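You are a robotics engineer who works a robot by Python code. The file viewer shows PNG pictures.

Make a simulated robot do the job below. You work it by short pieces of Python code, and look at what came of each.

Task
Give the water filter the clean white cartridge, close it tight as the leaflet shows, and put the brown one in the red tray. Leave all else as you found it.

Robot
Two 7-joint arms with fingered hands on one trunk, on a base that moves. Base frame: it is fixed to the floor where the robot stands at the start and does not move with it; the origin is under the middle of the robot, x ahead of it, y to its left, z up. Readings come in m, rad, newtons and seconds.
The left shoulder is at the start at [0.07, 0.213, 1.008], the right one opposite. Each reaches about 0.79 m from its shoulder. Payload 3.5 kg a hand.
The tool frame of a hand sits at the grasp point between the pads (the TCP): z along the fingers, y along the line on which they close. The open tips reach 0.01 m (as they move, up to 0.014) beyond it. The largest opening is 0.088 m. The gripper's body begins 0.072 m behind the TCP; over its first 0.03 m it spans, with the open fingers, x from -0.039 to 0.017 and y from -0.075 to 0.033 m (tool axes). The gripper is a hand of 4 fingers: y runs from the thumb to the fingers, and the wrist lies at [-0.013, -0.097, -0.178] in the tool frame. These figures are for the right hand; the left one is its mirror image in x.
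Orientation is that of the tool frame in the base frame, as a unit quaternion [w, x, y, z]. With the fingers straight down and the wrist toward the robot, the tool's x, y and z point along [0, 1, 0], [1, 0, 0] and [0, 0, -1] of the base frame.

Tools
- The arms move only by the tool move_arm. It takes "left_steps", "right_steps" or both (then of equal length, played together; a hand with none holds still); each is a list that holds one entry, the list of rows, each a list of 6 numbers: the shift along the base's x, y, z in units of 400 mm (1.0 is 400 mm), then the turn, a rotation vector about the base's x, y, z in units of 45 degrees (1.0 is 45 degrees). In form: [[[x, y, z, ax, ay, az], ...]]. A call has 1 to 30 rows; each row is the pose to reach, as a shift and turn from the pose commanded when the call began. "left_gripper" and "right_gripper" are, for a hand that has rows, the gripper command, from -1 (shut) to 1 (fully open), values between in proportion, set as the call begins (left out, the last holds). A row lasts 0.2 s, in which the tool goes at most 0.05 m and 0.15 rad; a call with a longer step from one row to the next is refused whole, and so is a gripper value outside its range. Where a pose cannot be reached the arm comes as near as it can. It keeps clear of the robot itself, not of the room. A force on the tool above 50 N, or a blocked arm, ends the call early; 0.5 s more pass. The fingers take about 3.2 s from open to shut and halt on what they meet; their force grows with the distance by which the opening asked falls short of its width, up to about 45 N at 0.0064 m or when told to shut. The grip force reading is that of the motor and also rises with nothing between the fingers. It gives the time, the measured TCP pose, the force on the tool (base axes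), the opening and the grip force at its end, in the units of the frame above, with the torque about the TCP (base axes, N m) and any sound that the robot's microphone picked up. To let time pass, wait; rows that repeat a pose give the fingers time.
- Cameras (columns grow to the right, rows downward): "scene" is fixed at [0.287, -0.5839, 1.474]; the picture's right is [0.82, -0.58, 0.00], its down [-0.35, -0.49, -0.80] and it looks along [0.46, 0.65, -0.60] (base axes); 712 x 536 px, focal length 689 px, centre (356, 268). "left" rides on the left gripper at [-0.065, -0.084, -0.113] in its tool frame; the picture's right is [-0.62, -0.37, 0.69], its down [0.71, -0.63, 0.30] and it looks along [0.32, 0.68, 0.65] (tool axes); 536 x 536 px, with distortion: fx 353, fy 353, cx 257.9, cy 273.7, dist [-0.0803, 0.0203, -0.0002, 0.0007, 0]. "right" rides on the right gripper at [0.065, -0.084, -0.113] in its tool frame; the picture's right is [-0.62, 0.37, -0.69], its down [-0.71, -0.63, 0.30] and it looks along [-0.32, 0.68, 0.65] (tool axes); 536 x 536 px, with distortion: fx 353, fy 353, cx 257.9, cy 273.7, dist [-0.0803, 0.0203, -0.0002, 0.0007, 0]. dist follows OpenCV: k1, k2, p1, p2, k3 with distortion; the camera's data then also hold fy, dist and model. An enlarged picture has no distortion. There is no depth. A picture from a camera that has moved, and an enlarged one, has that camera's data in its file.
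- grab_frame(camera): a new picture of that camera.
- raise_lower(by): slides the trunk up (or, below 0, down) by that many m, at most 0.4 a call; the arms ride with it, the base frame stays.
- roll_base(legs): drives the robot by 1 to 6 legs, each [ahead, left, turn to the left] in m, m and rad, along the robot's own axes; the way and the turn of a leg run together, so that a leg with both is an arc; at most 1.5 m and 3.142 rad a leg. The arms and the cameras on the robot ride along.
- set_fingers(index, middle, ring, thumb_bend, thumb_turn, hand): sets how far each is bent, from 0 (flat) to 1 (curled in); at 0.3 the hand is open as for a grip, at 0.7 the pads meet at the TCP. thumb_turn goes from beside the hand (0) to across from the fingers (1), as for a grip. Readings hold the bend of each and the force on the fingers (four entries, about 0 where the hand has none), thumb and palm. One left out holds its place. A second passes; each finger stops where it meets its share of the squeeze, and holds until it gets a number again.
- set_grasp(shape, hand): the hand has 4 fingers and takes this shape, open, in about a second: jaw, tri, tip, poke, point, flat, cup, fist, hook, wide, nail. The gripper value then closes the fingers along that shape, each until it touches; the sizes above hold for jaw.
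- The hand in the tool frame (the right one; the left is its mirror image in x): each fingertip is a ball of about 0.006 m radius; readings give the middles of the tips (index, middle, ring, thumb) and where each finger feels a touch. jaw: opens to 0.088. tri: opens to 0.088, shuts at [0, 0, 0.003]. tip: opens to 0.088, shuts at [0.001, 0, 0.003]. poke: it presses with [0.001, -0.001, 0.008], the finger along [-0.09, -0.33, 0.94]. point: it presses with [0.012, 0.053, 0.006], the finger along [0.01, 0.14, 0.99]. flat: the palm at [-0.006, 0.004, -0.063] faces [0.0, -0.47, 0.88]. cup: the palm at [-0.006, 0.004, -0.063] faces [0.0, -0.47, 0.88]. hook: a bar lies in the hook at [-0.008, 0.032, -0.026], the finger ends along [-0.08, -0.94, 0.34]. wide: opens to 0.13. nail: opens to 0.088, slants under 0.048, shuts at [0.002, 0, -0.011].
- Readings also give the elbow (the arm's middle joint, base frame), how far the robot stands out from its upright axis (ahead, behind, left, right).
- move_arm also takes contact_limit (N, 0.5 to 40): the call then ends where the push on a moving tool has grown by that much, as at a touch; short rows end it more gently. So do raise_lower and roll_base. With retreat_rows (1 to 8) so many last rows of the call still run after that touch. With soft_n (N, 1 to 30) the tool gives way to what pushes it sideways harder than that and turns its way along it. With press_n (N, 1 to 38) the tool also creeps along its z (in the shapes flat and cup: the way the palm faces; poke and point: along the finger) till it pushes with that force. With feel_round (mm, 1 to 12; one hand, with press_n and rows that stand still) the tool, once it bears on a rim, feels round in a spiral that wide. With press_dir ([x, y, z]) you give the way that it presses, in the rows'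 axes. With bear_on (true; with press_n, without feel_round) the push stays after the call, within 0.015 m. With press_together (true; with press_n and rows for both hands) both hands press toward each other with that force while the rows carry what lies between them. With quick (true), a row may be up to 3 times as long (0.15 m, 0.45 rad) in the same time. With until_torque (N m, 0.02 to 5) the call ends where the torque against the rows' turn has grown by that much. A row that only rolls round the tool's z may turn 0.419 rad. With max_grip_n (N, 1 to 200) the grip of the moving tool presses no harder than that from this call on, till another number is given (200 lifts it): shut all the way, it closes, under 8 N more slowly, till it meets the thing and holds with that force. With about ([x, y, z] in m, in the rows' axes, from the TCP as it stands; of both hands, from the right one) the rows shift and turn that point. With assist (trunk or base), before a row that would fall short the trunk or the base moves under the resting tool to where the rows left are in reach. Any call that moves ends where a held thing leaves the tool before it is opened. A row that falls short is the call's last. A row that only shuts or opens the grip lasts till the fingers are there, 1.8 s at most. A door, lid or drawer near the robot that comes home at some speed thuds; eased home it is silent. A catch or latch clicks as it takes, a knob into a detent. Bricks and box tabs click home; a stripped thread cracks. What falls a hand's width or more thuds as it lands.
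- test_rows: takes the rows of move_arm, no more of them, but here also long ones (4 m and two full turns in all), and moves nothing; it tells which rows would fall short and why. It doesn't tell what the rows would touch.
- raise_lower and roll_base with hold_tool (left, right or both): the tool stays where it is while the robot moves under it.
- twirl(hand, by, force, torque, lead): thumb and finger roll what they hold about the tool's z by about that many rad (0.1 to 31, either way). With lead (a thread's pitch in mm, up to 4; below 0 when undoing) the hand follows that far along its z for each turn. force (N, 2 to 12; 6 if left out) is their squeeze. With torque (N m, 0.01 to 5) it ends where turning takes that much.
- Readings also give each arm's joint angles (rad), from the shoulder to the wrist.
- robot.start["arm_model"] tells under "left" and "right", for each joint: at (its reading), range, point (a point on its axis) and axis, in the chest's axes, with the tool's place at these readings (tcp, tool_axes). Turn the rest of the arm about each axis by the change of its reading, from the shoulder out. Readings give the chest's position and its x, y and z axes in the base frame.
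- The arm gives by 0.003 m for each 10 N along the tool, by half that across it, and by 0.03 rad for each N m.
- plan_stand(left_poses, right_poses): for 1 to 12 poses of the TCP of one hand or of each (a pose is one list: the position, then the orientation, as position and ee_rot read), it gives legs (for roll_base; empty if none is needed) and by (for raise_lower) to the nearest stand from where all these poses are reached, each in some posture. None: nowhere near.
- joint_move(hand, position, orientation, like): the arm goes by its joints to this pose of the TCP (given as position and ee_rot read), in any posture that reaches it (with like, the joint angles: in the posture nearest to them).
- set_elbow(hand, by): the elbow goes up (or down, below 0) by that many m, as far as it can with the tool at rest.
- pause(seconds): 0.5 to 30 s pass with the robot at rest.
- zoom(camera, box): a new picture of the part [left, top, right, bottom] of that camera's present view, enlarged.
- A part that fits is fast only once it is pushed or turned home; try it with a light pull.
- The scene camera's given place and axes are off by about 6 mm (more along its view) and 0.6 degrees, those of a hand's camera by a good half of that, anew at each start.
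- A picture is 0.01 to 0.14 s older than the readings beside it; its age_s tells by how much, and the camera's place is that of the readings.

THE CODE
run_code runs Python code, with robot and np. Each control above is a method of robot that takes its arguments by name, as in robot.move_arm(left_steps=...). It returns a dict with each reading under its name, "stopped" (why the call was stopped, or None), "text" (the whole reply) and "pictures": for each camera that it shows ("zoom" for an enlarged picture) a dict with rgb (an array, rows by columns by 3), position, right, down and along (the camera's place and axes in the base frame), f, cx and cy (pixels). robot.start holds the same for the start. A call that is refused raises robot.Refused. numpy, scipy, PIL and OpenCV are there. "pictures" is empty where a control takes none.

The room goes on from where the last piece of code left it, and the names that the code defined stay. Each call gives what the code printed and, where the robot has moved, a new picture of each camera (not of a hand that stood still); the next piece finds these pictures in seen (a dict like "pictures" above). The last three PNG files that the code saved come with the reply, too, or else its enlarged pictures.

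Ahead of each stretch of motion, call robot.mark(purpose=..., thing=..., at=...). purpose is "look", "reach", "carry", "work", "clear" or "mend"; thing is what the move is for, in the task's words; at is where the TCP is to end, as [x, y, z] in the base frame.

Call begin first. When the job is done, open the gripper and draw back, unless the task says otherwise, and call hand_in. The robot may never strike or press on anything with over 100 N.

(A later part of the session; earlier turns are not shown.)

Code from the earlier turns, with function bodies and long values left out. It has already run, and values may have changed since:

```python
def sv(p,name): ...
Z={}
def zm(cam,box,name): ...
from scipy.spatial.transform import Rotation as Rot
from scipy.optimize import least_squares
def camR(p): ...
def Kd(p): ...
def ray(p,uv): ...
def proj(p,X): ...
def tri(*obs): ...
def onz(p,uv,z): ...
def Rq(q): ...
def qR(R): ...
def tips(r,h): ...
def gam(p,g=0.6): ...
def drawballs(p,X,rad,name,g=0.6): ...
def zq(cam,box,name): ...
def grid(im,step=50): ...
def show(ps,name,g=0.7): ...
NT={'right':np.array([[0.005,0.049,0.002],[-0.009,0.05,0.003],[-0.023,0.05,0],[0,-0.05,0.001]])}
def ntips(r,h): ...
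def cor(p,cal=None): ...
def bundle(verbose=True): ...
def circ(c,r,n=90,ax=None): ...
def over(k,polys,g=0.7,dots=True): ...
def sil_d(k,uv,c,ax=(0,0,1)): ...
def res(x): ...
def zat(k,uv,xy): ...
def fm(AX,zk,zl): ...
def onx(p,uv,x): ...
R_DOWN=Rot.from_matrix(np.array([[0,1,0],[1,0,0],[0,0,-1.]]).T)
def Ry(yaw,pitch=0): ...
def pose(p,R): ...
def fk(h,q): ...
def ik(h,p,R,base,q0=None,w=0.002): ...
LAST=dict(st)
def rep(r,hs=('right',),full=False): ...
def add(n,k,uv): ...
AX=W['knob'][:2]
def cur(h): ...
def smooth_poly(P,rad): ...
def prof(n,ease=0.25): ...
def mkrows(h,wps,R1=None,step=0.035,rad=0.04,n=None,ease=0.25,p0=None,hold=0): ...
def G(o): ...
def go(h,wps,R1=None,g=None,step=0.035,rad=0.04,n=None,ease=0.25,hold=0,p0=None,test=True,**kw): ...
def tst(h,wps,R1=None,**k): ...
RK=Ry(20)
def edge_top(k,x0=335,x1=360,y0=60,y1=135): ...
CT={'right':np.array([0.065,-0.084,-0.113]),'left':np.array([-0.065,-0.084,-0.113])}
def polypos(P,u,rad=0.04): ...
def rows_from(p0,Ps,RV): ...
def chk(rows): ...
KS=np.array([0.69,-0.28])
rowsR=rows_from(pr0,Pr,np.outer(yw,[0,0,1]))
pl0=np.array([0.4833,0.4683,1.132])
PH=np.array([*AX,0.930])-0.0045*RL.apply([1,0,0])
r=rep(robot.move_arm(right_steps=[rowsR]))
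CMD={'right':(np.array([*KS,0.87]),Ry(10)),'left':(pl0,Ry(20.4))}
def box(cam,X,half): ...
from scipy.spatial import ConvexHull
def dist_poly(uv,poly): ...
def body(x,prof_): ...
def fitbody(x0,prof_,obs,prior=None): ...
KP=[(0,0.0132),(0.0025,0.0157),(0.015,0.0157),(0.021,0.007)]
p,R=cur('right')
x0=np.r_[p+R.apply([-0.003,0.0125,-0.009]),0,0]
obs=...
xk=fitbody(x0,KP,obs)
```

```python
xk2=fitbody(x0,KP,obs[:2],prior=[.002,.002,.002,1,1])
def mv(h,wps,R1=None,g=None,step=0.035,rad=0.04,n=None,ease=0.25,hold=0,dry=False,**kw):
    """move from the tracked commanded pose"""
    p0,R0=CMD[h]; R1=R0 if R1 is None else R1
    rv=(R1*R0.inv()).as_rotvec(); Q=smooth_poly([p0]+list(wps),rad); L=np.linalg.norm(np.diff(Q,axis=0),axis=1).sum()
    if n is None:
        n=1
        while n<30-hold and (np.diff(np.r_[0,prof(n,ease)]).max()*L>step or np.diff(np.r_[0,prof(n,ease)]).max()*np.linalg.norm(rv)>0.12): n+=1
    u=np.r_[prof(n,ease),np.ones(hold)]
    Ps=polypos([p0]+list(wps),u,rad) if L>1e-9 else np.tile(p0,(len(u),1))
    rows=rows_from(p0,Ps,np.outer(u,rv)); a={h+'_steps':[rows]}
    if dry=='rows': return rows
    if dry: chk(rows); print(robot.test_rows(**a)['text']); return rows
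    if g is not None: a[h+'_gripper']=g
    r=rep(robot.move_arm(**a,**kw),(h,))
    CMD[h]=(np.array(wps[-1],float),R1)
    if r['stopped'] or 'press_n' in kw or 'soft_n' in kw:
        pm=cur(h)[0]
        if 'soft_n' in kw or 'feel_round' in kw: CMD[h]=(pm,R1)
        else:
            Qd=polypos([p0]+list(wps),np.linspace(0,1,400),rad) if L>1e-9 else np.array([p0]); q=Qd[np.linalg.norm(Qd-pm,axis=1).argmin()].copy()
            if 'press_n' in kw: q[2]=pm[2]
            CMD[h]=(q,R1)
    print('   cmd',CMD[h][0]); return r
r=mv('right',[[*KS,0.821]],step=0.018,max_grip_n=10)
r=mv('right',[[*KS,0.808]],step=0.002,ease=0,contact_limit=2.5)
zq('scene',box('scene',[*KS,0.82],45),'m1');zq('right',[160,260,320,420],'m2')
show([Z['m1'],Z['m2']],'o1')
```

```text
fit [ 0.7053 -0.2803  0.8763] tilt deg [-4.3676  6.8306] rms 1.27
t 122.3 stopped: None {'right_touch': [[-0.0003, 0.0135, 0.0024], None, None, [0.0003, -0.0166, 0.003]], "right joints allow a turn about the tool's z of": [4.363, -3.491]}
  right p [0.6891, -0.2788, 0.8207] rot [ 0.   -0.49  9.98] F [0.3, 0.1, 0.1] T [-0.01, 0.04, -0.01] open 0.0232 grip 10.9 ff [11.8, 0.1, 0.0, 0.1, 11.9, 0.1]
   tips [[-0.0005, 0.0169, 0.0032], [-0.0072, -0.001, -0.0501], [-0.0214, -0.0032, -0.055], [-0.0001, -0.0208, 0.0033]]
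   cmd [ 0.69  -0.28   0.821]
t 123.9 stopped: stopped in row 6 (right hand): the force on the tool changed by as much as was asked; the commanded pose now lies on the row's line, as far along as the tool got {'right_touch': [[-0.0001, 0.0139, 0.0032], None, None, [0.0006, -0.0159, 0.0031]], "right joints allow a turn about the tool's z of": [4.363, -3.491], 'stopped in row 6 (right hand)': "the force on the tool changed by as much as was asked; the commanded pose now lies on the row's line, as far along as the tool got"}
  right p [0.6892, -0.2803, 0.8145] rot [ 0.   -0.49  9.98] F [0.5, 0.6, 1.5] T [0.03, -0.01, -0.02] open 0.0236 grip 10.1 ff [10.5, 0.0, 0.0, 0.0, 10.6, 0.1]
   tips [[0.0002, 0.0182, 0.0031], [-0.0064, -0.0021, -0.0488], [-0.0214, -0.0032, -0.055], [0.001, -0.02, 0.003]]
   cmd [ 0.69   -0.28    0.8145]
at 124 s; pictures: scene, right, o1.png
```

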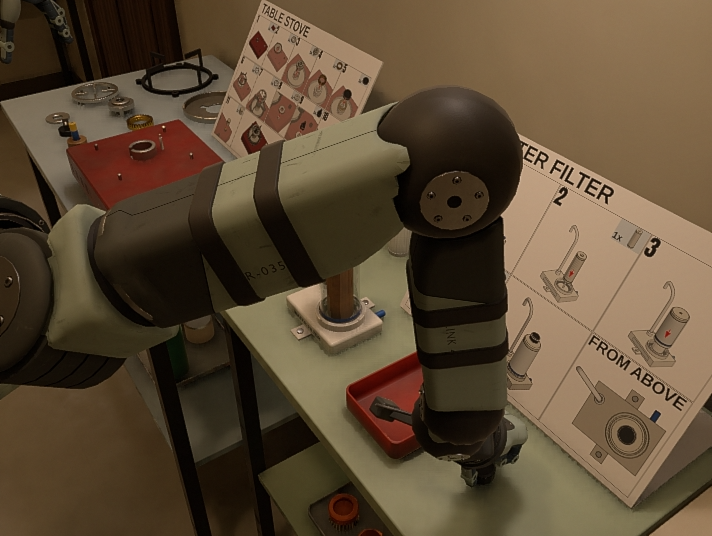

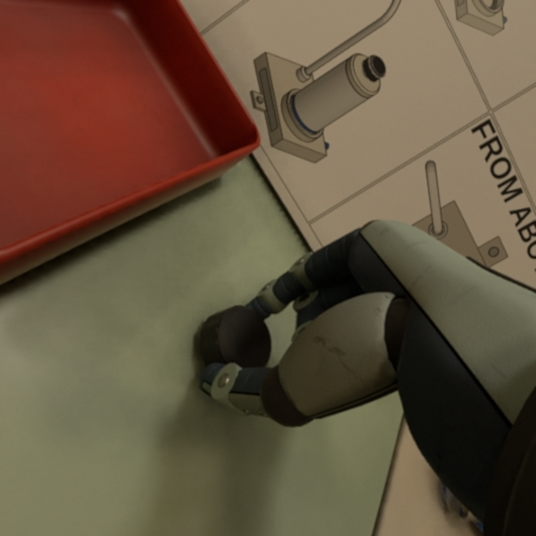

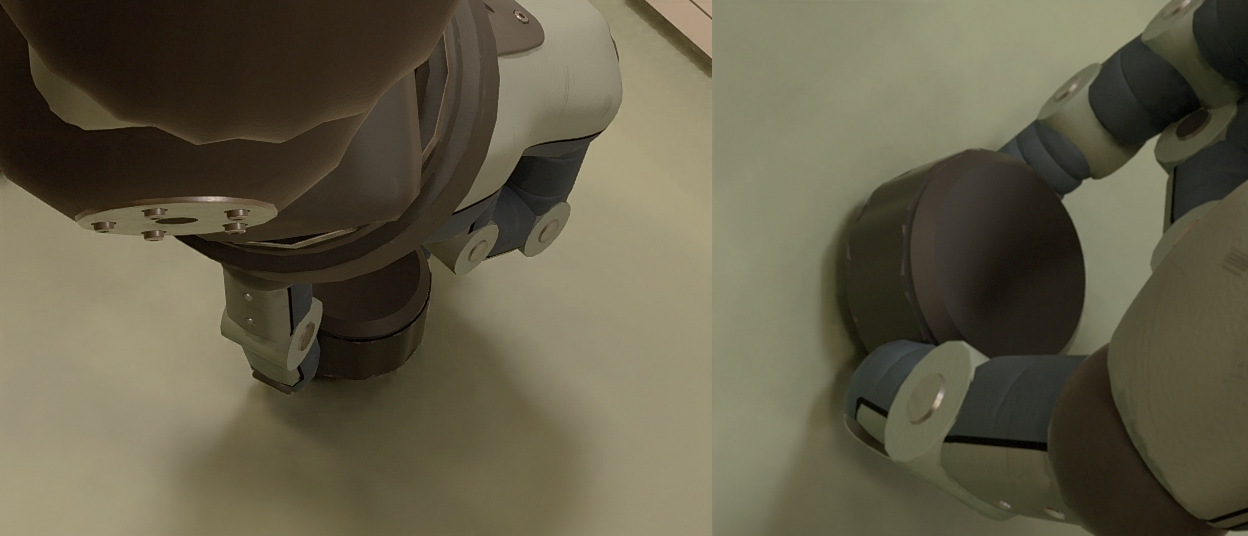

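```python
robot.mark(purpose='clear',thing='knob of the water filter',at=[0.69,-0.28,0.86])
r=mv('right',[CMD['right'][0]],g=G(0.06),n=1)
RL=Ry(-35); PH=np.array([*AX,0.930])-0.0045*RL.apply([1,0,0])
ul=prof(24,0.3); ur=np.r_[prof(12),np.ones(12)]
Pl=polypos([pl0,[0.60,0.25,1.10],PH+[0,0,0.15],PH+[0,0,.065]],ul,[0.1,0.06])
rl=rows_from(pl0,Pl,np.outer(ur,[0,0,np.radians(-35-20.4)])); chk(rl)
PW=np.array([0.69,-0.25,1.02])
rr=mv('right',[[*KS,0.90],PW],Ry(20),n=14,hold=10,dry='rows'); chk(rr)
t=robot.test_rows(right_steps=[rr],left_steps=[rl])['text']; print(t)
if t.startswith('every row'):
    robot.mark(purpose='reach',thing='housing of the water filter',at=PH.tolist())
    r=rep(robot.move_arm(right_steps=[rr],left_steps=[rl]),('right','left')); print(r['left_joint angles'],r['left_elbow'])
    CMD['right']=(PW,Ry(20)); CMD['left']=(PH+[0,0,.065],RL)
    zq('left',box('left',[*AX,0.94],90),'n1'); zq('scene',[280,150,400,290],'n2'); zq('scene',box('scene',[*KS,0.81],45),'n3')
    ML=[circ([*AX,0.9444],0.026),circ([*AX,0.9414],0.029),[np.r_[AX,0.959]]]+[[t_] for t_ in tips(LAST,'left')]
    show([over('n2',ML),over('n1',ML)],'o1'); show([Z['n3']],'o2')
```

```text
t 125.5 stopped: None {'left_mean force': [-0.08, 0.08, 0.08], 'right_mean force': [0.07, 0.03, 0.29], "right joints allow a turn about the tool's z of": [4.363, -3.491]}
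  right p [0.6892, -0.2808, 0.8141] rot [ 0.   -0.49  9.98] F [-0.8, 0.1, 0.1] T [0.01, -0.02, 0.0] open 0.0643 grip 0.1 ff [0.0, 0.1, 0.1, 0.0, 0.1, 0.1]
   tips [[0.0006, 0.0359, 0.0044], [-0.0071, -0.0027, -0.0395], [-0.0211, -0.0059, -0.0475], [0.0004, -0.0364, 0.0029]]
   cmd [ 0.69   -0.28    0.8145]
n 24 max step 0.03319601321887949 max turn 0.10743471173387341
n 24 max step 0.019749134636769864 max turn 0.016509871302649082
every row is in reach
left fingertips at the last pose, as now bent (base frame): [[0.738, -0.007, 0.994], [0.747, 0.004, 0.993], [0.755, 0.015, 0.996], [0.66, 0.054, 0.995]]
right fingertips at the last pose, as now bent (base frame): [[0.724, -0.238, 1.018], [0.689, -0.258, 1.061], [0.691, -0.272, 1.068], [0.655, -0.263, 1.018]]
t 131.1 stopped: None {"left joints allow a turn about the tool's z of": [1.222, 0.0], "right joints allow a turn about the tool's z of": [0.873, -3.316]}
  right p [0.6902, -0.2511, 1.0212] rot [-0.16 -0.49 19.63] F [0.2, -0.6, -0.2] T [-0.01, -0.01, 0.03] open 0.0643 grip 0.1 ff [0.1, 0.1, 0.0, 0.0, 0.0, 0.0]
   tips [[0.0006, 0.0359, 0.0044], [-0.0071, -0.0027, -0.0395], [-0.0211, -0.0059, -0.0475], [0.0004, -0.0364, 0.0029]]
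  left p [0.7034, 0.024, 0.9966] rot [ -0.08   0.25 -35.08] F [-0.1, 0.1, -0.1] T [0.0, 0.0, 0.0] open 0.0876 grip 0.0 ff [0.1, 0.0, 0.1, 0.1, 0.0, 0.0]
   tips [[-0.0047, 0.0488, 0.002], [0.0096, 0.0503, 0.003], [0.0232, 0.0499, -0.0004], [0.0006, -0.0501, 0.0012]]
[2.309, -0.264, 0.738, 1.468, 0.148, -0.25, -0.476] [0.4115, 0.2181, 1.3351]
at 131 s; pictures: scene, right, left, o1.png, o2.png
```

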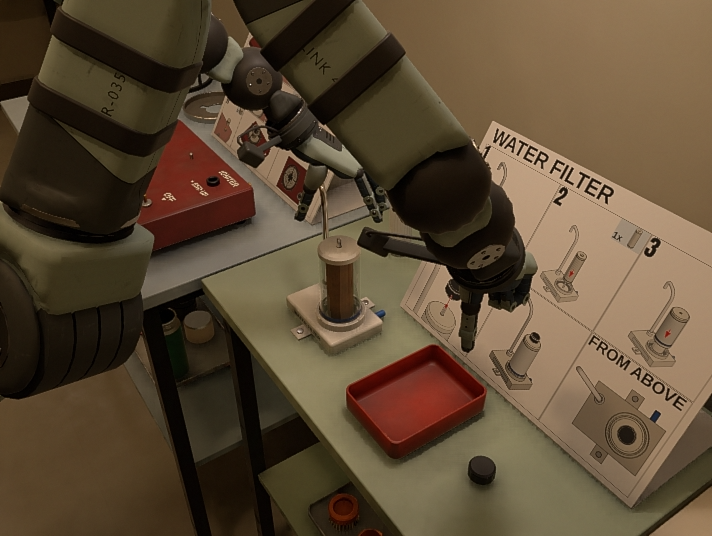

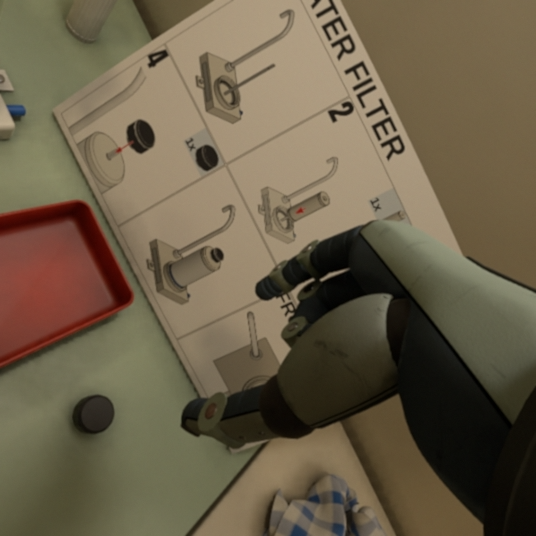

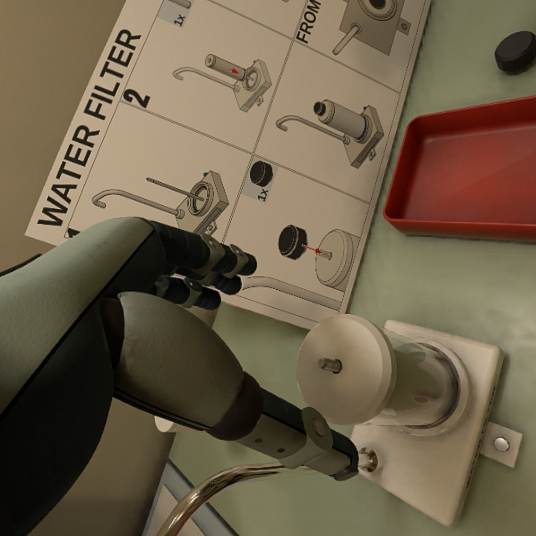

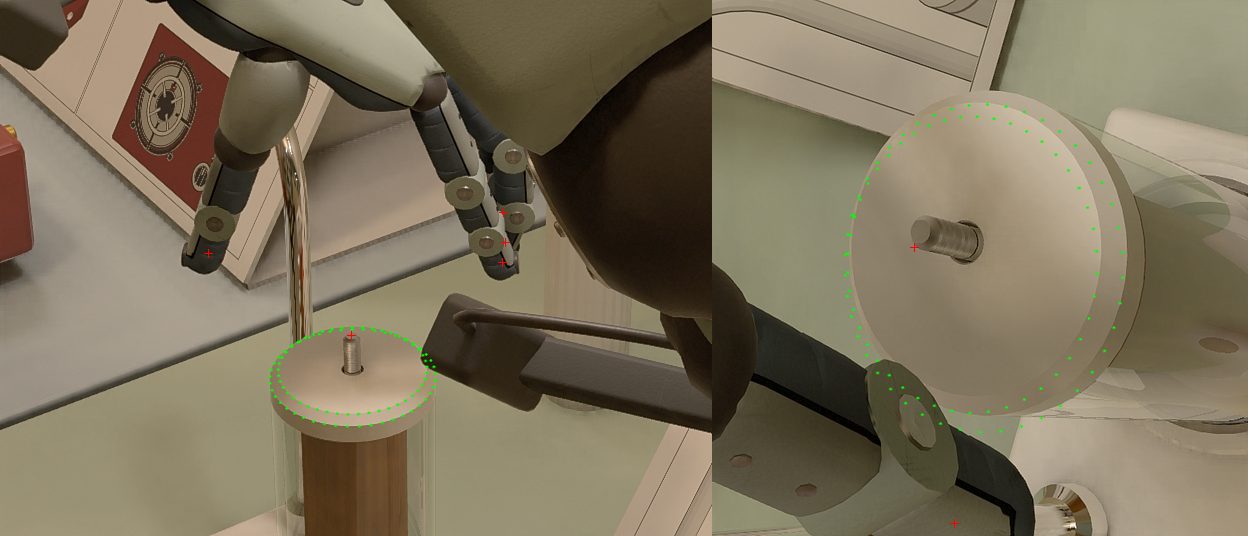

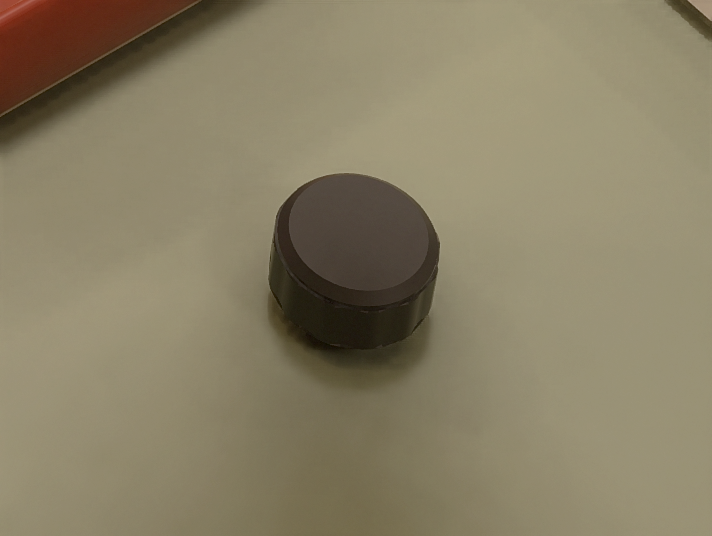

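```python
CR={'right':np.array([[-0.62,0.37,-0.69],[-0.71,-0.63,0.30],[-0.32,0.68,0.65]])}
CR['right']=np.array([[-0.6202,0.3685,-0.6925],[-0.7142,-0.6302,0.3045],[-0.3242,0.6834,0.6540]])
CR['left']=np.array([[-0.6202,-0.3685,0.6925],[0.7142,-0.6302,0.3045],[0.3242,0.6834,0.6540]])
def tool_of(k):
    p=Z[k];h=p['cam'];U,_,Vt=np.linalg.svd(camR(p).T@CR[h]);R=Rot.from_matrix(U@Vt); return np.array(p['position'])-R.apply(CT[h]),R
pt,Rt=tool_of('n1'); print('tool from cam',pt,np.degrees((Rt*R_DOWN.inv()).as_rotvec()),'cmd',CMD['left'][0])
LP=[(0,0.0258),(0.003,0.0288),(0.010,0.0288),(0,0.0036)]
obs=[('n1',0,[(389,245),(380,180),(345,125),(280,103),(380,310),(355,362),(300,402)]),('n1',1,[(415,250),(405,185),(400,325),(275,91),(138,250),(165,160)])]
xl=fitbody(np.r_[AX,0.9444,0,0],LP,obs,prior=[.01,.01,.002,.003,.003])
print('lid in tool',Rt.inv().apply(xl[:3]-pt))
print(onz(cor('n1'),(252,241),0.9444),onz(cor('n1'),(211,235),0.959))
# fingertips in the scene picture
for i,uv in [(0,(499,263)),(3,(204,256))]: print(i,onz(cor('n2'),uv,0.995-NT['left'][i][2])-RL.apply(NT['left'][i]))
zq('right',box('right',[*KS,0.82],45),'n4'); show([Z['n4']],'o1')
```

```text
tool from cam [0.7028 0.0224 0.996 ] [ -0.0184   0.1735 -34.9834] cmd [0.7011 0.0252 0.995 ]
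fit [0.7011 0.0262 0.9479] tilt deg [ 0.3768 -0.0054] rms 3.11
lid in tool [ 0.0023 -0.0034  0.048 ]
[0.7038 0.0259 0.9444] [0.7026 0.0264 0.959 ]
0 [0.7035 0.0263 0.995 ]
3 [0.7029 0.0258 0.995 ]
at 131 s; pictures: o1.png
```

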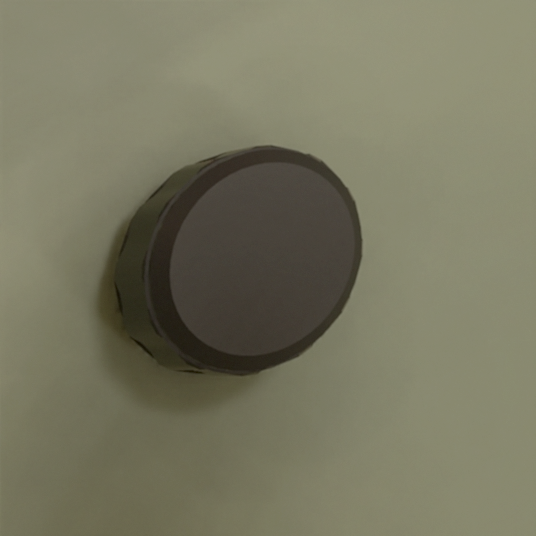

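```python
CMD['left']=(CMD['left'][0]+[0.0016,0,0.0005],RL)
rows=mv('left',[PH+[0,0,.03],PH],step=0.016,dry='rows')
t=robot.test_rows(left_steps=[rows])['text']; print(t)
if t.startswith('every row'):
    r=mv('left',[PH+[0,0,.03],PH],step=0.016,g=G(0.076))
    print(r['left_joint angles'])
    if not r['stopped'] and abs(r['left_wrist_force'][2])<3:
        r=mv('left',[PH],n=2,g=-1,max_grip_n=20)
    zq('left',box('left',[*AX,0.92],110),'n1'); zq('scene',[280,190,400,340],'n2')
    ML=[circ([*AX,0.9444],0.026),circ([*AX,0.9414],0.029),[np.r_[AX,0.959]]]+[[t_] for t_ in tips(LAST,'left')]
    show([over('n2',ML),over('n1',ML)],'o1')
```

```text
every row is in reach
left fingertips at the last pose, as now bent (base frame): [[0.737, -0.007, 0.929], [0.746, 0.004, 0.928], [0.754, 0.015, 0.931], [0.658, 0.054, 0.93]]
t 132.9 stopped: None {"left joints allow a turn about the tool's z of": [1.222, -0.349]}
  left p [0.6995, 0.0244, 0.9308] rot [  0.     0.16 -35.08] F [0.2, 0.3, -0.5] T [0.01, -0.07, -0.01] open 0.0762 grip 0.1 ff [0.0, 0.0, 0.1, 0.0, 0.0, 0.0]
   tips [[-0.005, 0.0434, 0.0027], [0.0082, 0.0441, 0.0036], [0.0223, 0.0451, -0.0001], [-0.0005, -0.0446, 0.0034]]
   cmd [0.7011 0.0252 0.93  ]
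[2.114, -0.248, 0.777, 1.463, 0.243, -0.099, -0.602]
t 135.5 stopped: None {'left_mean force': [0.52, -0.27, 0.0], 'left_touch': [[-0.0033, 0.0266, 0.004], [0.0089, 0.0279, 0.0032], [0.0224, 0.0227, -0.0004], [0.0006, -0.0285, 0.0024]], 'right_mean force': [0.07, -0.03, -0.04], "left joints allow a turn about the tool's z of": [1.222, -0.349]}
  left p [0.7003, 0.0245, 0.9306] rot [ -0.08   0.25 -35.08] F [2.5, -0.7, 0.1] T [-0.02, 0.05, 0.01] open 0.0463 grip 20.6 ff [11.7, 7.5, 2.9, 0.0, 19.1, 0.0]
   tips [[-0.0055, 0.03, 0.0025], [0.0101, 0.0317, 0.0025], [0.0241, 0.027, -0.0003], [-0.0014, -0.0313, 0.0023]]
   cmd [0.7011 0.0252 0.93  ]
at 135 s; pictures: scene, left, o1.png
```

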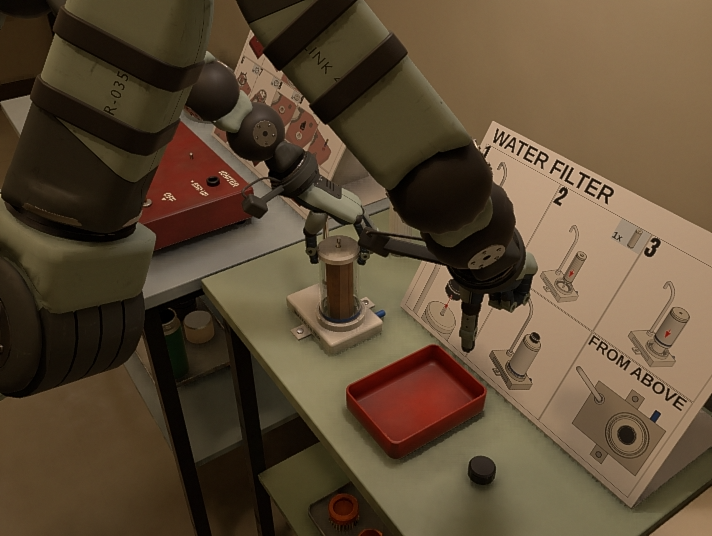

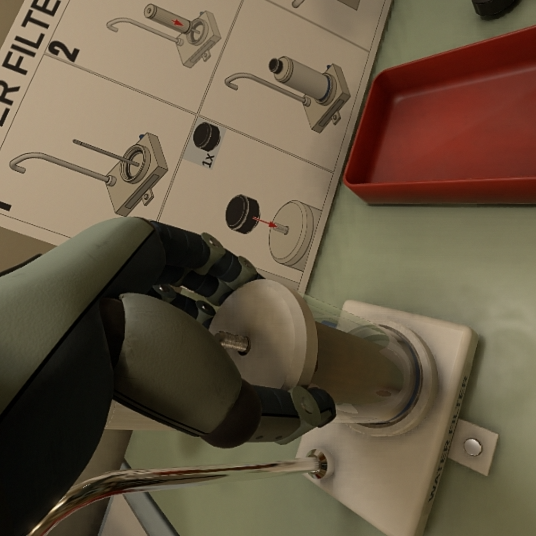

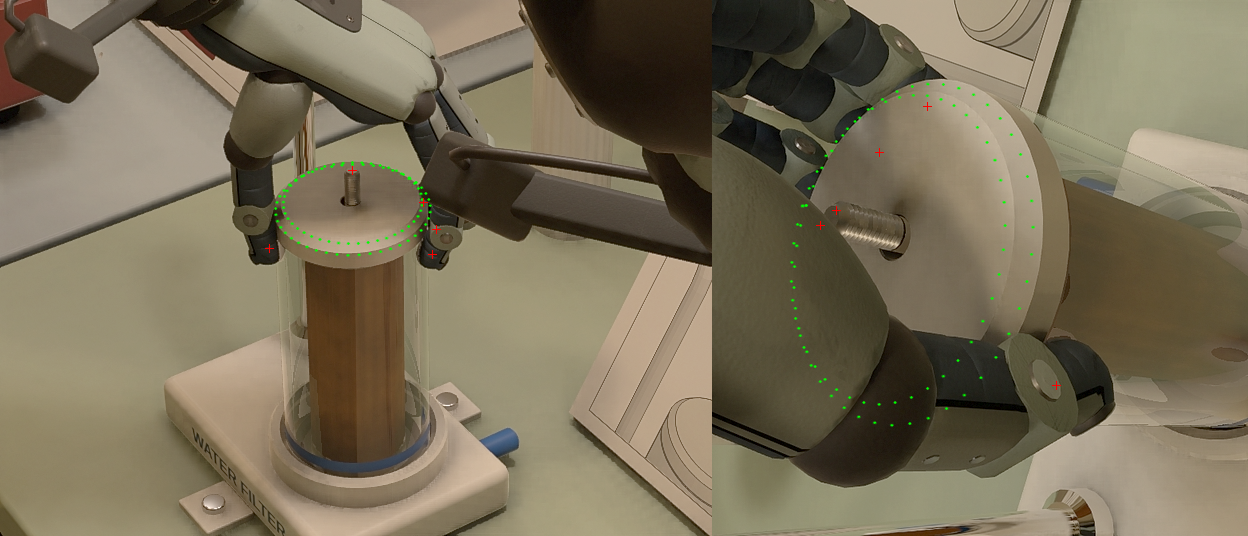

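```python
robot.mark(purpose='carry',thing='housing of the water filter',at=[0.58,0.30,1.09])
r=mv('left',[PH+[0,0,.035]],step=0.006)
zq('left',[180,240,460,520],'p1'); zq('scene',[280,170,400,340],'p2')
show([Z['p2'],Z['p1']],'o1')
rows=mv('left',[PH+[0,0,.165]],step=0.02,dry=True)
```

```text
t 137.3 stopped: None {'left_touch': [[-0.004, 0.0267, 0.0029], [0.0087, 0.0279, 0.0028], [0.0208, 0.0242, 0.0001], [0.0008, -0.0286, 0.0029]], "left joints allow a turn about the tool's z of": [1.222, -0.349]}
  left p [0.6971, 0.0254, 0.9672] rot [  0.     0.16 -35.08] F [0.0, 0.0, -0.6] T [0.01, -0.01, 0.02] open 0.0462 grip 20.1 ff [10.5, 6.8, 3.6, 0.0, 20.5, 0.0]
   tips [[-0.0055, 0.03, 0.0025], [0.0101, 0.0317, 0.0025], [0.0241, 0.027, -0.0003], [-0.0002, -0.0323, 0.0022]]
   cmd [0.7011 0.0252 0.965 ]
n 9 max step 0.019180327868852487 max turn 0.0
every row is in reach
left fingertips at the last pose, as now bent (base frame): [[0.721, 0.004, 1.093], [0.731, 0.015, 1.093], [0.735, 0.029, 1.096], [0.673, 0.043, 1.093]]
at 137 s; pictures: scene, left, o1.png
```

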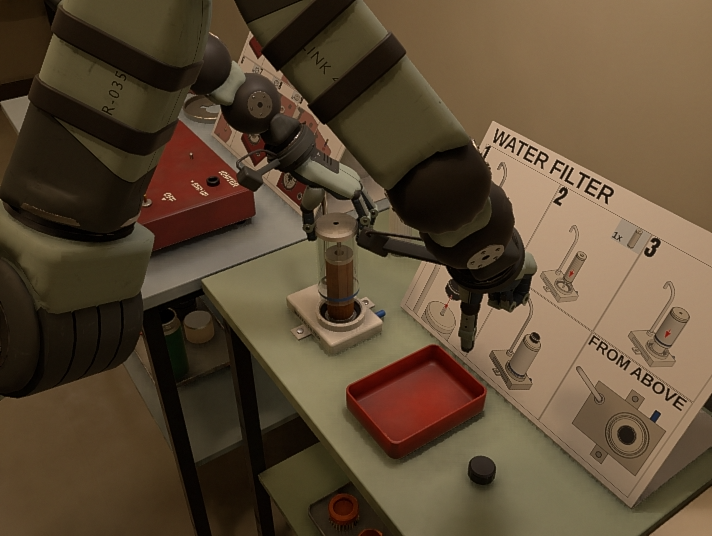

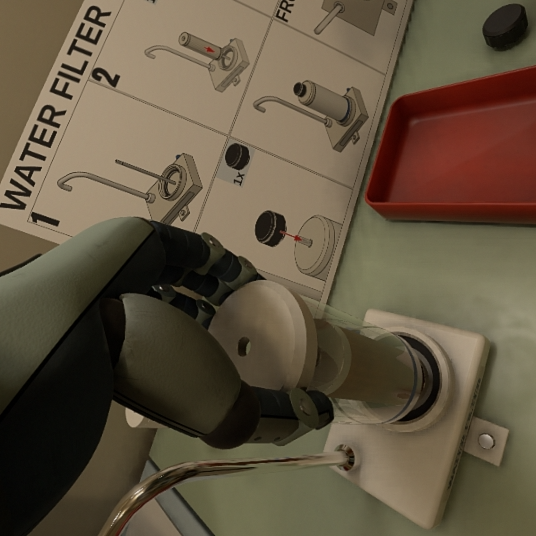

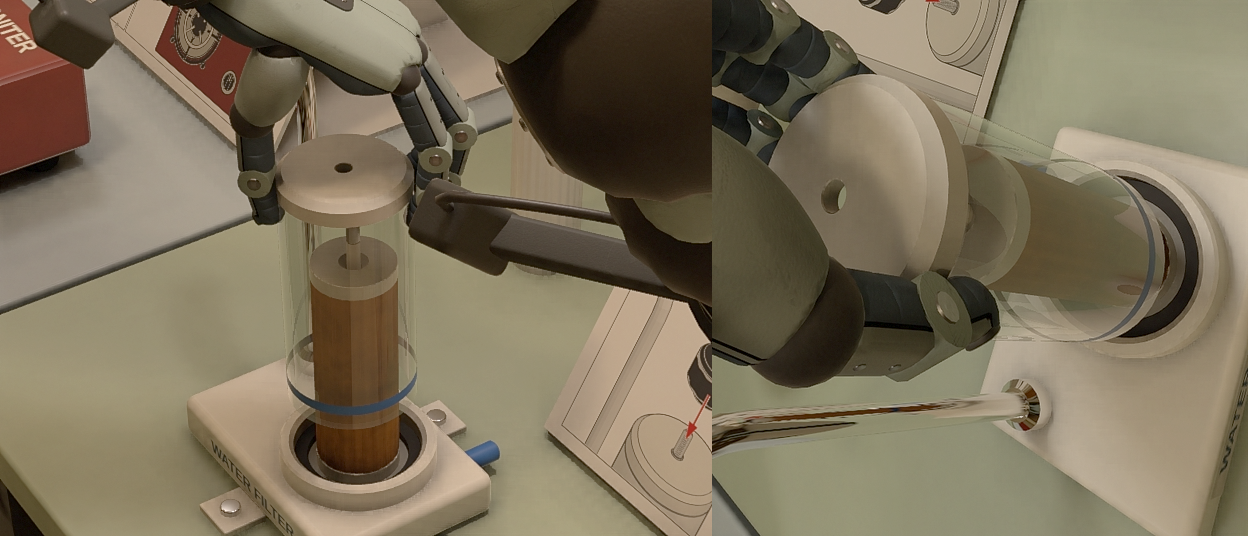

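```python
PP=np.array([0.59,0.32,1.10])
wp=[PH+[0,0,.185],[0.645,0.10,1.115],PP]
rows=mv('left',wp,step=0.026,rad=[0.025,0.05],dry='rows'); chk(rows)
t=robot.test_rows(left_steps=[rows])['text']; print(t)
if t.startswith('every row'):
    r=mv('left',wp,step=0.026,rad=[0.025,0.05]); print(r['left_joint angles'],r['left_elbow'])
    robot.mark(purpose='reach',thing='brown cartridge',at=[*AX,0.915])
    r=rep(robot.set_grasp(shape='tri',hand='right'))
    zq('scene',[290,225,390,335],'q1'); zq('left',box('left',[*AX,0.89],70),'q2')
    MB=[circ([*AX,z],0.0188) for z in (0.933,0.823)]+[[np.r_[AX,0.959]]]
    show([over('q1',MB),over('q2',MB)],'o1')
```

```text
n 24 max step 0.02545468422949937 max turn 0.0
every row is in reach
left fingertips at the last pose, as now bent (base frame): [[0.61, 0.298, 1.098], [0.62, 0.31, 1.098], [0.624, 0.324, 1.101], [0.562, 0.338, 1.098]]
t 143.0 stopped: None {'left_touch': [[-0.0036, 0.0271, 0.0029], [0.0077, 0.0279, 0.0044], [0.0215, 0.0224, -0.0004], [0.0001, -0.0271, 0.0033]], "left joints allow a turn about the tool's z of": [3.316, -2.443]}
  left p [0.5886, 0.3206, 1.1018] rot [ -0.16   0.16 -35.08] F [0.8, 0.4, -0.7] T [0.0, 0.02, 0.0] open 0.0461 grip 19.5 ff [10.7, 7.0, 3.2, 0.1, 20.0, 0.1]
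   tips [[-0.0055, 0.03, 0.0025], [0.0089, 0.031, 0.0036], [0.0229, 0.0274, 0.0007], [-0.0006, -0.0324, 0.0027]]
   cmd [0.59 0.32 1.1 ]
[2.702, 0.611, 0.497, 1.883, 0.291, -0.565, -1.079] [0.2385, 0.4254, 1.3756]
t 143.9 stopped: None {'left_touch': [[-0.004, 0.0278, 0.003], [0.0078, 0.0283, 0.0042], [0.0218, 0.022, -0.0007], [0.0002, -0.0279, 0.0027]]}
  right p [0.6901, -0.2491, 1.0224] rot [-0.16 -0.49 19.63] F [-0.6, 0.5, 0.1] T [-0.03, 0.0, -0.01] open 0.0815 grip 0.1 ff [0.0, 0.0, 0.0, 0.0, 0.0, 0.0]
   tips [[0.0071, 0.049, 0.0037], [-0.0074, 0.0466, 0.0031], [-0.0211, -0.0059, -0.0475], [-0.0003, -0.0501, 0.0012]]
at 144 s; pictures: scene, right, left, o1.png
```

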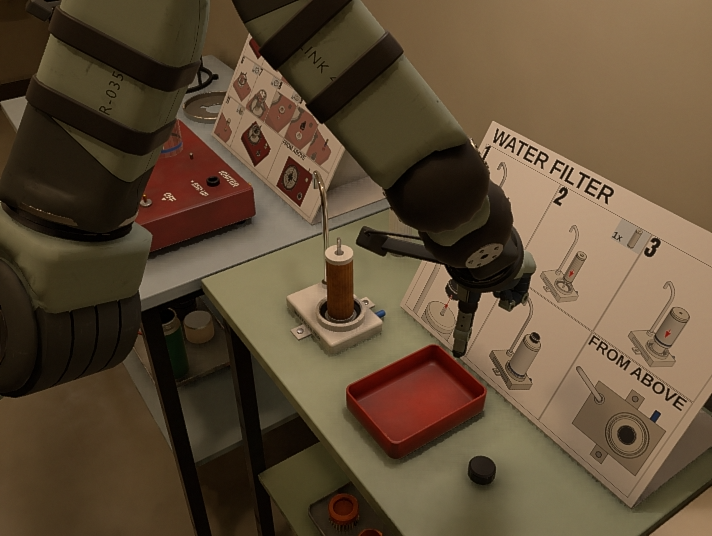

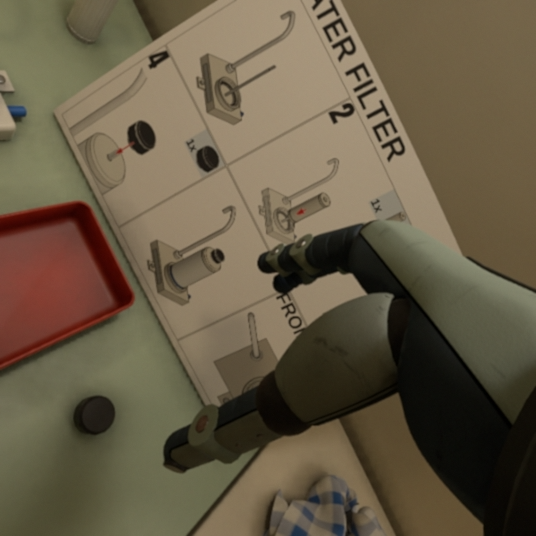

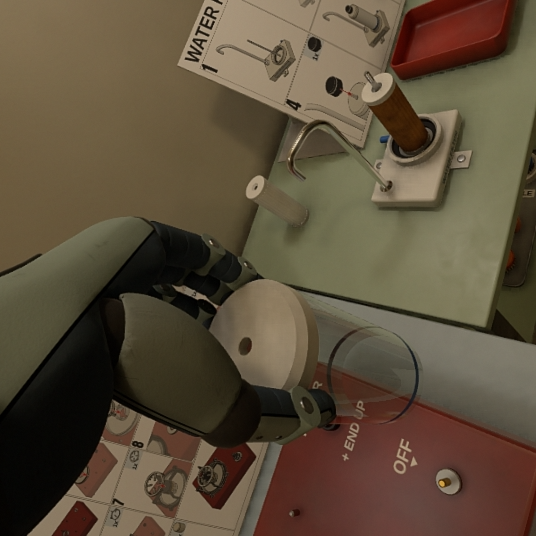

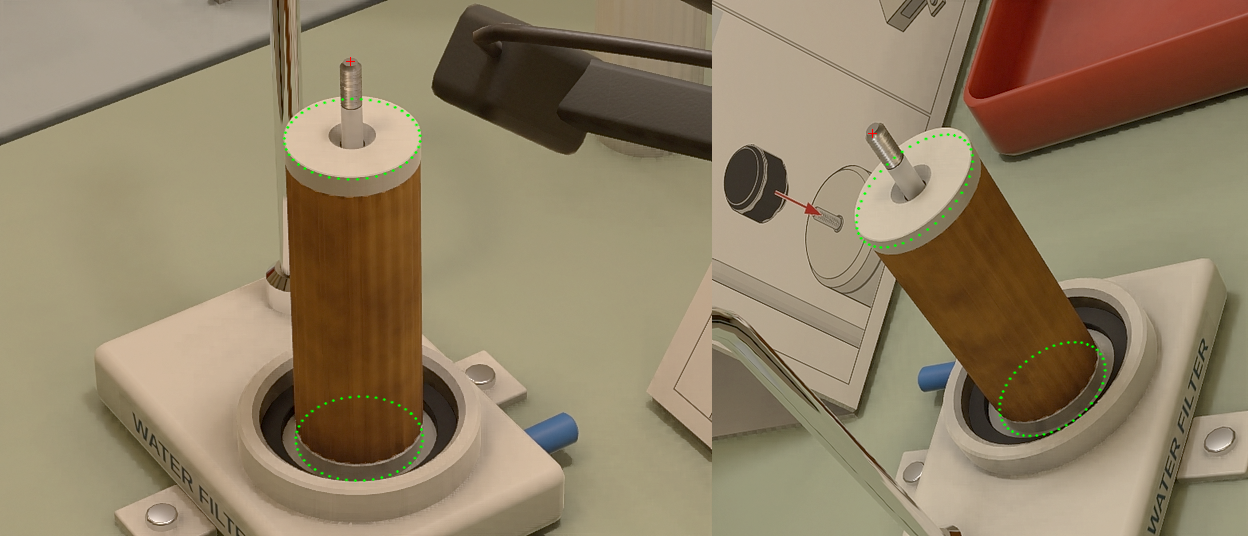

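```python
CMD['right']=(np.array([0.6899,-0.2501,1.021]),cur('right')[1])
PB=np.array([*AX,0.922])
wp=[PB+[0,0,.10],PB]
rows=mv('right',wp,RK,step=0.03,rad=0.055,dry='rows'); chk(rows)
t=robot.test_rows(right_steps=[rows])['text']; print(t)
if t.startswith('every row'):
    robot.mark(purpose='reach',thing='brown cartridge',at=PB.tolist())
    r=mv('right',wp,RK,step=0.03,rad=0.055,g=G(0.062))
    zq('scene',[290,205,390,325],'r1'); zq('right',[60,230,320,490],'r2')
    MB=[circ([*AX,z],0.0188) for z in (0.934,0.822)]+[[np.r_[AX,0.959]]]+[[t_] for t_ in tips(LAST,'right')[[0,1,3]]]
    print(tool_of('r2')[0])
    show([over('r1',MB),over('r2',MB)],'o1')
```

```text
n 16 max step 0.029871836833467953 max turn 0.0009187558921257935
every row is in reach
right fingertips at the last pose, as now bent (base frame): [[0.747, 0.053, 0.921], [0.752, 0.039, 0.92], [0.705, 0.007, 0.969], [0.657, 0.012, 0.921]]
t 148.3 stopped: None {'left_touch': [[-0.0042, 0.0271, 0.0031], [0.0076, 0.0279, 0.0048], [0.0213, 0.0245, 0.0002], [0.0016, -0.0279, 0.0035]], "right joints allow a turn about the tool's z of": [0.175, -3.665]}
  right p [0.7051, 0.0294, 0.9226] rot [ 0.    0.   20.04] F [0.5, 0.0, 0.1] T [-0.03, -0.04, -0.04] open 0.0609 grip 0.0 ff [0.0, 0.0, 0.0, 0.0, 0.1, 0.0]
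   tips [[0.0076, 0.037, 0.0032], [-0.0081, 0.0372, 0.0033], [-0.0209, -0.0065, -0.0462], [-0.0001, -0.0381, 0.002]]
   cmd [0.7037 0.0289 0.922 ]
[0.7054 0.0283 0.9206]
at 148 s; pictures: scene, right, o1.png
```

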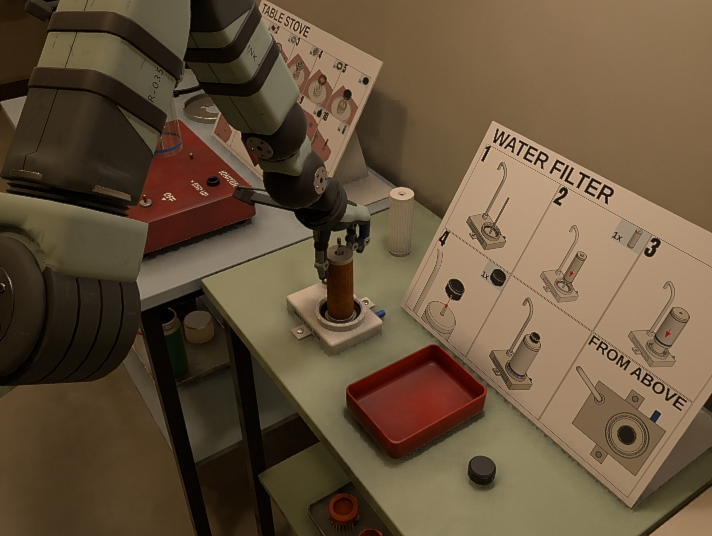

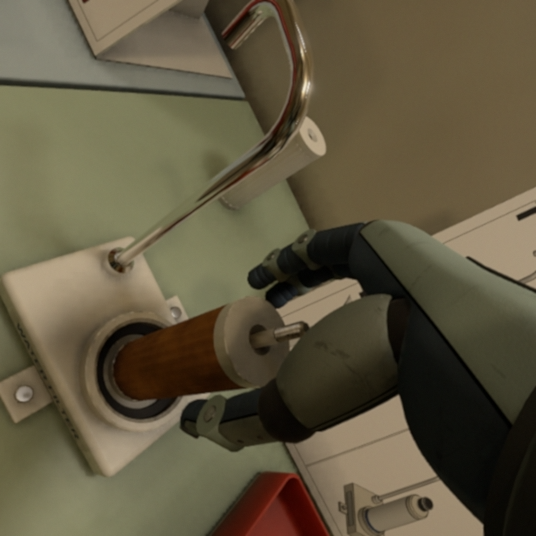

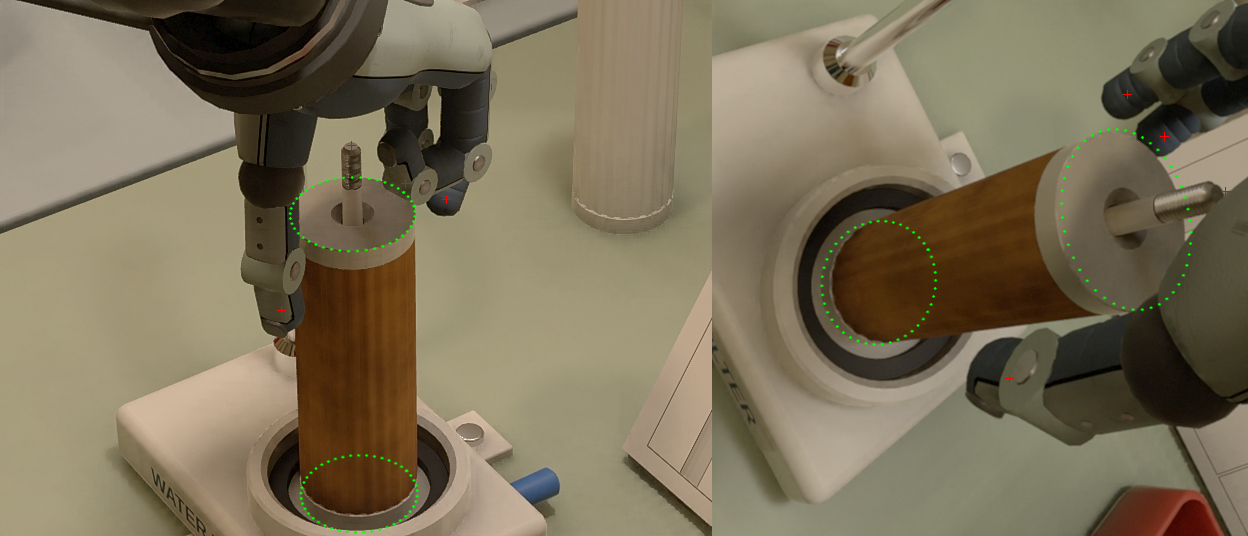

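```python
CMD['right']=(CMD['right'][0]+[0.0012,0,0],RK)
r=mv('right',[PB],n=2,g=-1,max_grip_n=12)
zq('scene',[290,205,390,325],'s1'); zq('right',[60,230,320,490],'s2'); zq('left',[330,30,470,170],'s3')
show([Z['s1'],Z['s2']],'o1')
print(tool_of('s2')[0])
TR=np.array([0.692,-0.155])
rows=mv('right',[PB+[0,0,.185],[*TR,1.09],[*TR,0.92]],Ry(15),step=0.026,rad=[0.028,0.07],dry=True)
```

```text
t 150.6 stopped: None {'left_touch': [[-0.0049, 0.0269, 0.0026], [0.0084, 0.0281, 0.0039], [0.021, 0.0232, -0.0001], [-0.0002, -0.0282, 0.0034]], 'right_touch': [[0.0066, 0.0168, 0.0036], [-0.006, 0.0156, 0.0025], None, [0.0021, -0.0191, 0.0021]], "right joints allow a turn about the tool's z of": [0.175, -3.665]}
  right p [0.7042, 0.0282, 0.9234] rot [ 0.    0.   20.04] F [2.6, -0.5, 0.8] T [-0.01, -0.03, 0.0] open 0.0299 grip 9.8 ff [5.3, 4.4, 0.0, 0.1, 8.5, 0.0]
   tips [[0.0078, 0.0203, 0.0023], [-0.0078, 0.02, 0.0026], [-0.0216, -0.006, -0.0507], [0.0002, -0.0228, 0.0023]]
   cmd [0.7037 0.0289 0.922 ]
[0.7038 0.0273 0.9222]
n 26 max step 0.025714551797013208 max turn 0.004446785880355571
every row is in reach
right fingertips at the last pose, as now bent (base frame): [[0.708, -0.142, 0.917], [0.712, -0.157, 0.917], [0.69, -0.177, 0.971], [0.669, -0.161, 0.918]]
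at 151 s; pictures: scene, right, o1.png
```

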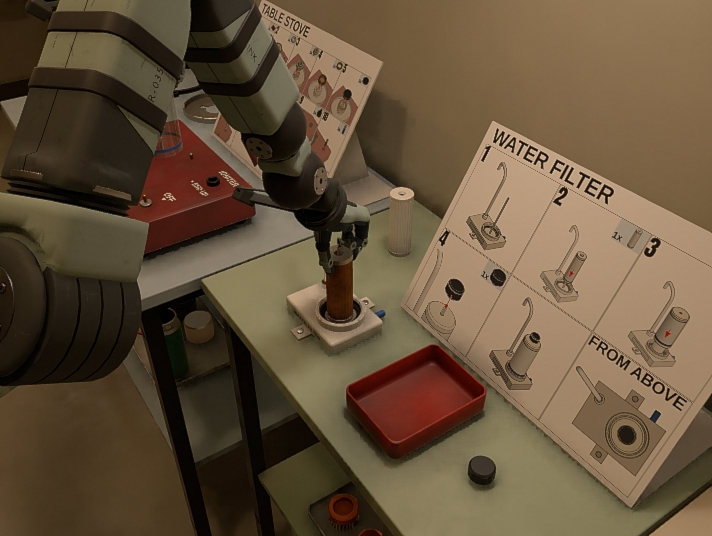

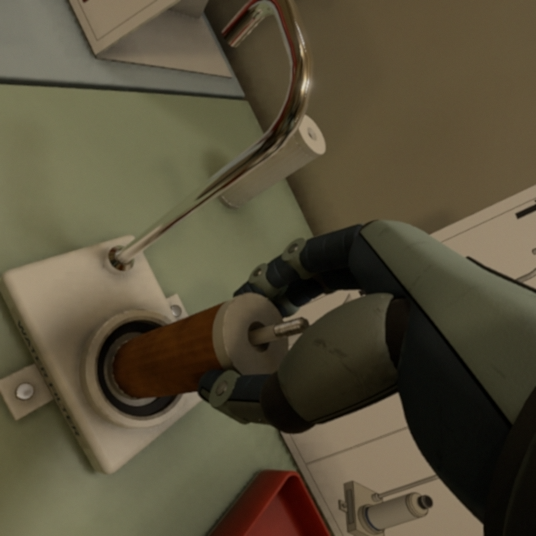

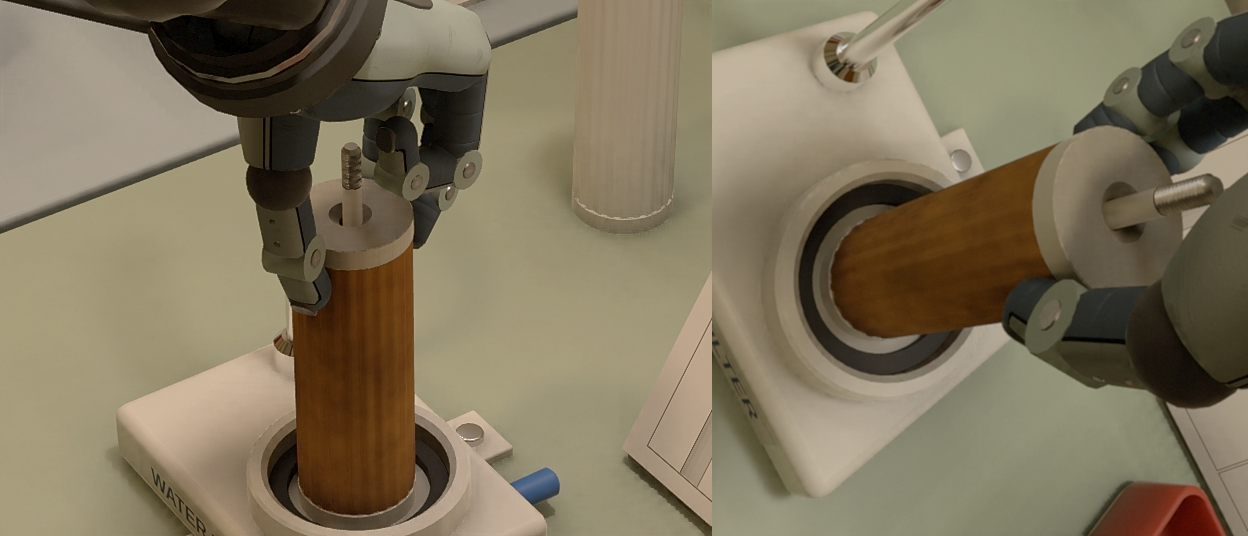

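```python
robot.mark(purpose='carry',thing='brown cartridge',at=[*TR,0.904])
r=mv('right',[PB+[0.0005,0,.15]],step=0.016)
zq('scene',[290,150,390,270],'t1'); zq('right',[60,230,320,490],'t2'); zq('left',[290,0,430,140],'t3'); zq('right',[90,310,210,430],'t4')
show([Z['t1'],Z['t2']],'o1'); show([Z['t3'],Z['t4']],'o2')
zq('scene',[305,280,385,345],'t5'); show([Z['t5']],'o3')
```

```text
t 153.7 stopped: None {'left_touch': [[-0.0036, 0.0276, 0.0033], [0.0075, 0.0279, 0.0042], [0.0211, 0.022, 0.0001], [-0.0005, -0.028, 0.0027]], 'right_touch': [[0.0064, 0.0174, 0.0037], [-0.0057, 0.0153, 0.0038], None, [0.0015, -0.0191, 0.0022]], "right joints allow a turn about the tool's z of": [0.524, -2.094]}
  right p [0.7028, 0.0287, 1.0728] rot [ 0.    0.   20.04] F [-0.3, 0.6, -0.2] T [0.0, -0.01, -0.02] open 0.0291 grip 12.3 ff [6.4, 5.3, 0.0, 0.1, 11.3, 0.1]
   tips [[0.0073, 0.0197, 0.0042], [-0.0077, 0.0189, 0.002], [-0.0205, -0.0028, -0.0547], [0.0016, -0.0235, 0.0025]]
   cmd [0.7042 0.0289 1.072 ]
at 154 s; pictures: scene, right, o1.png, o2.png, o3.png
```

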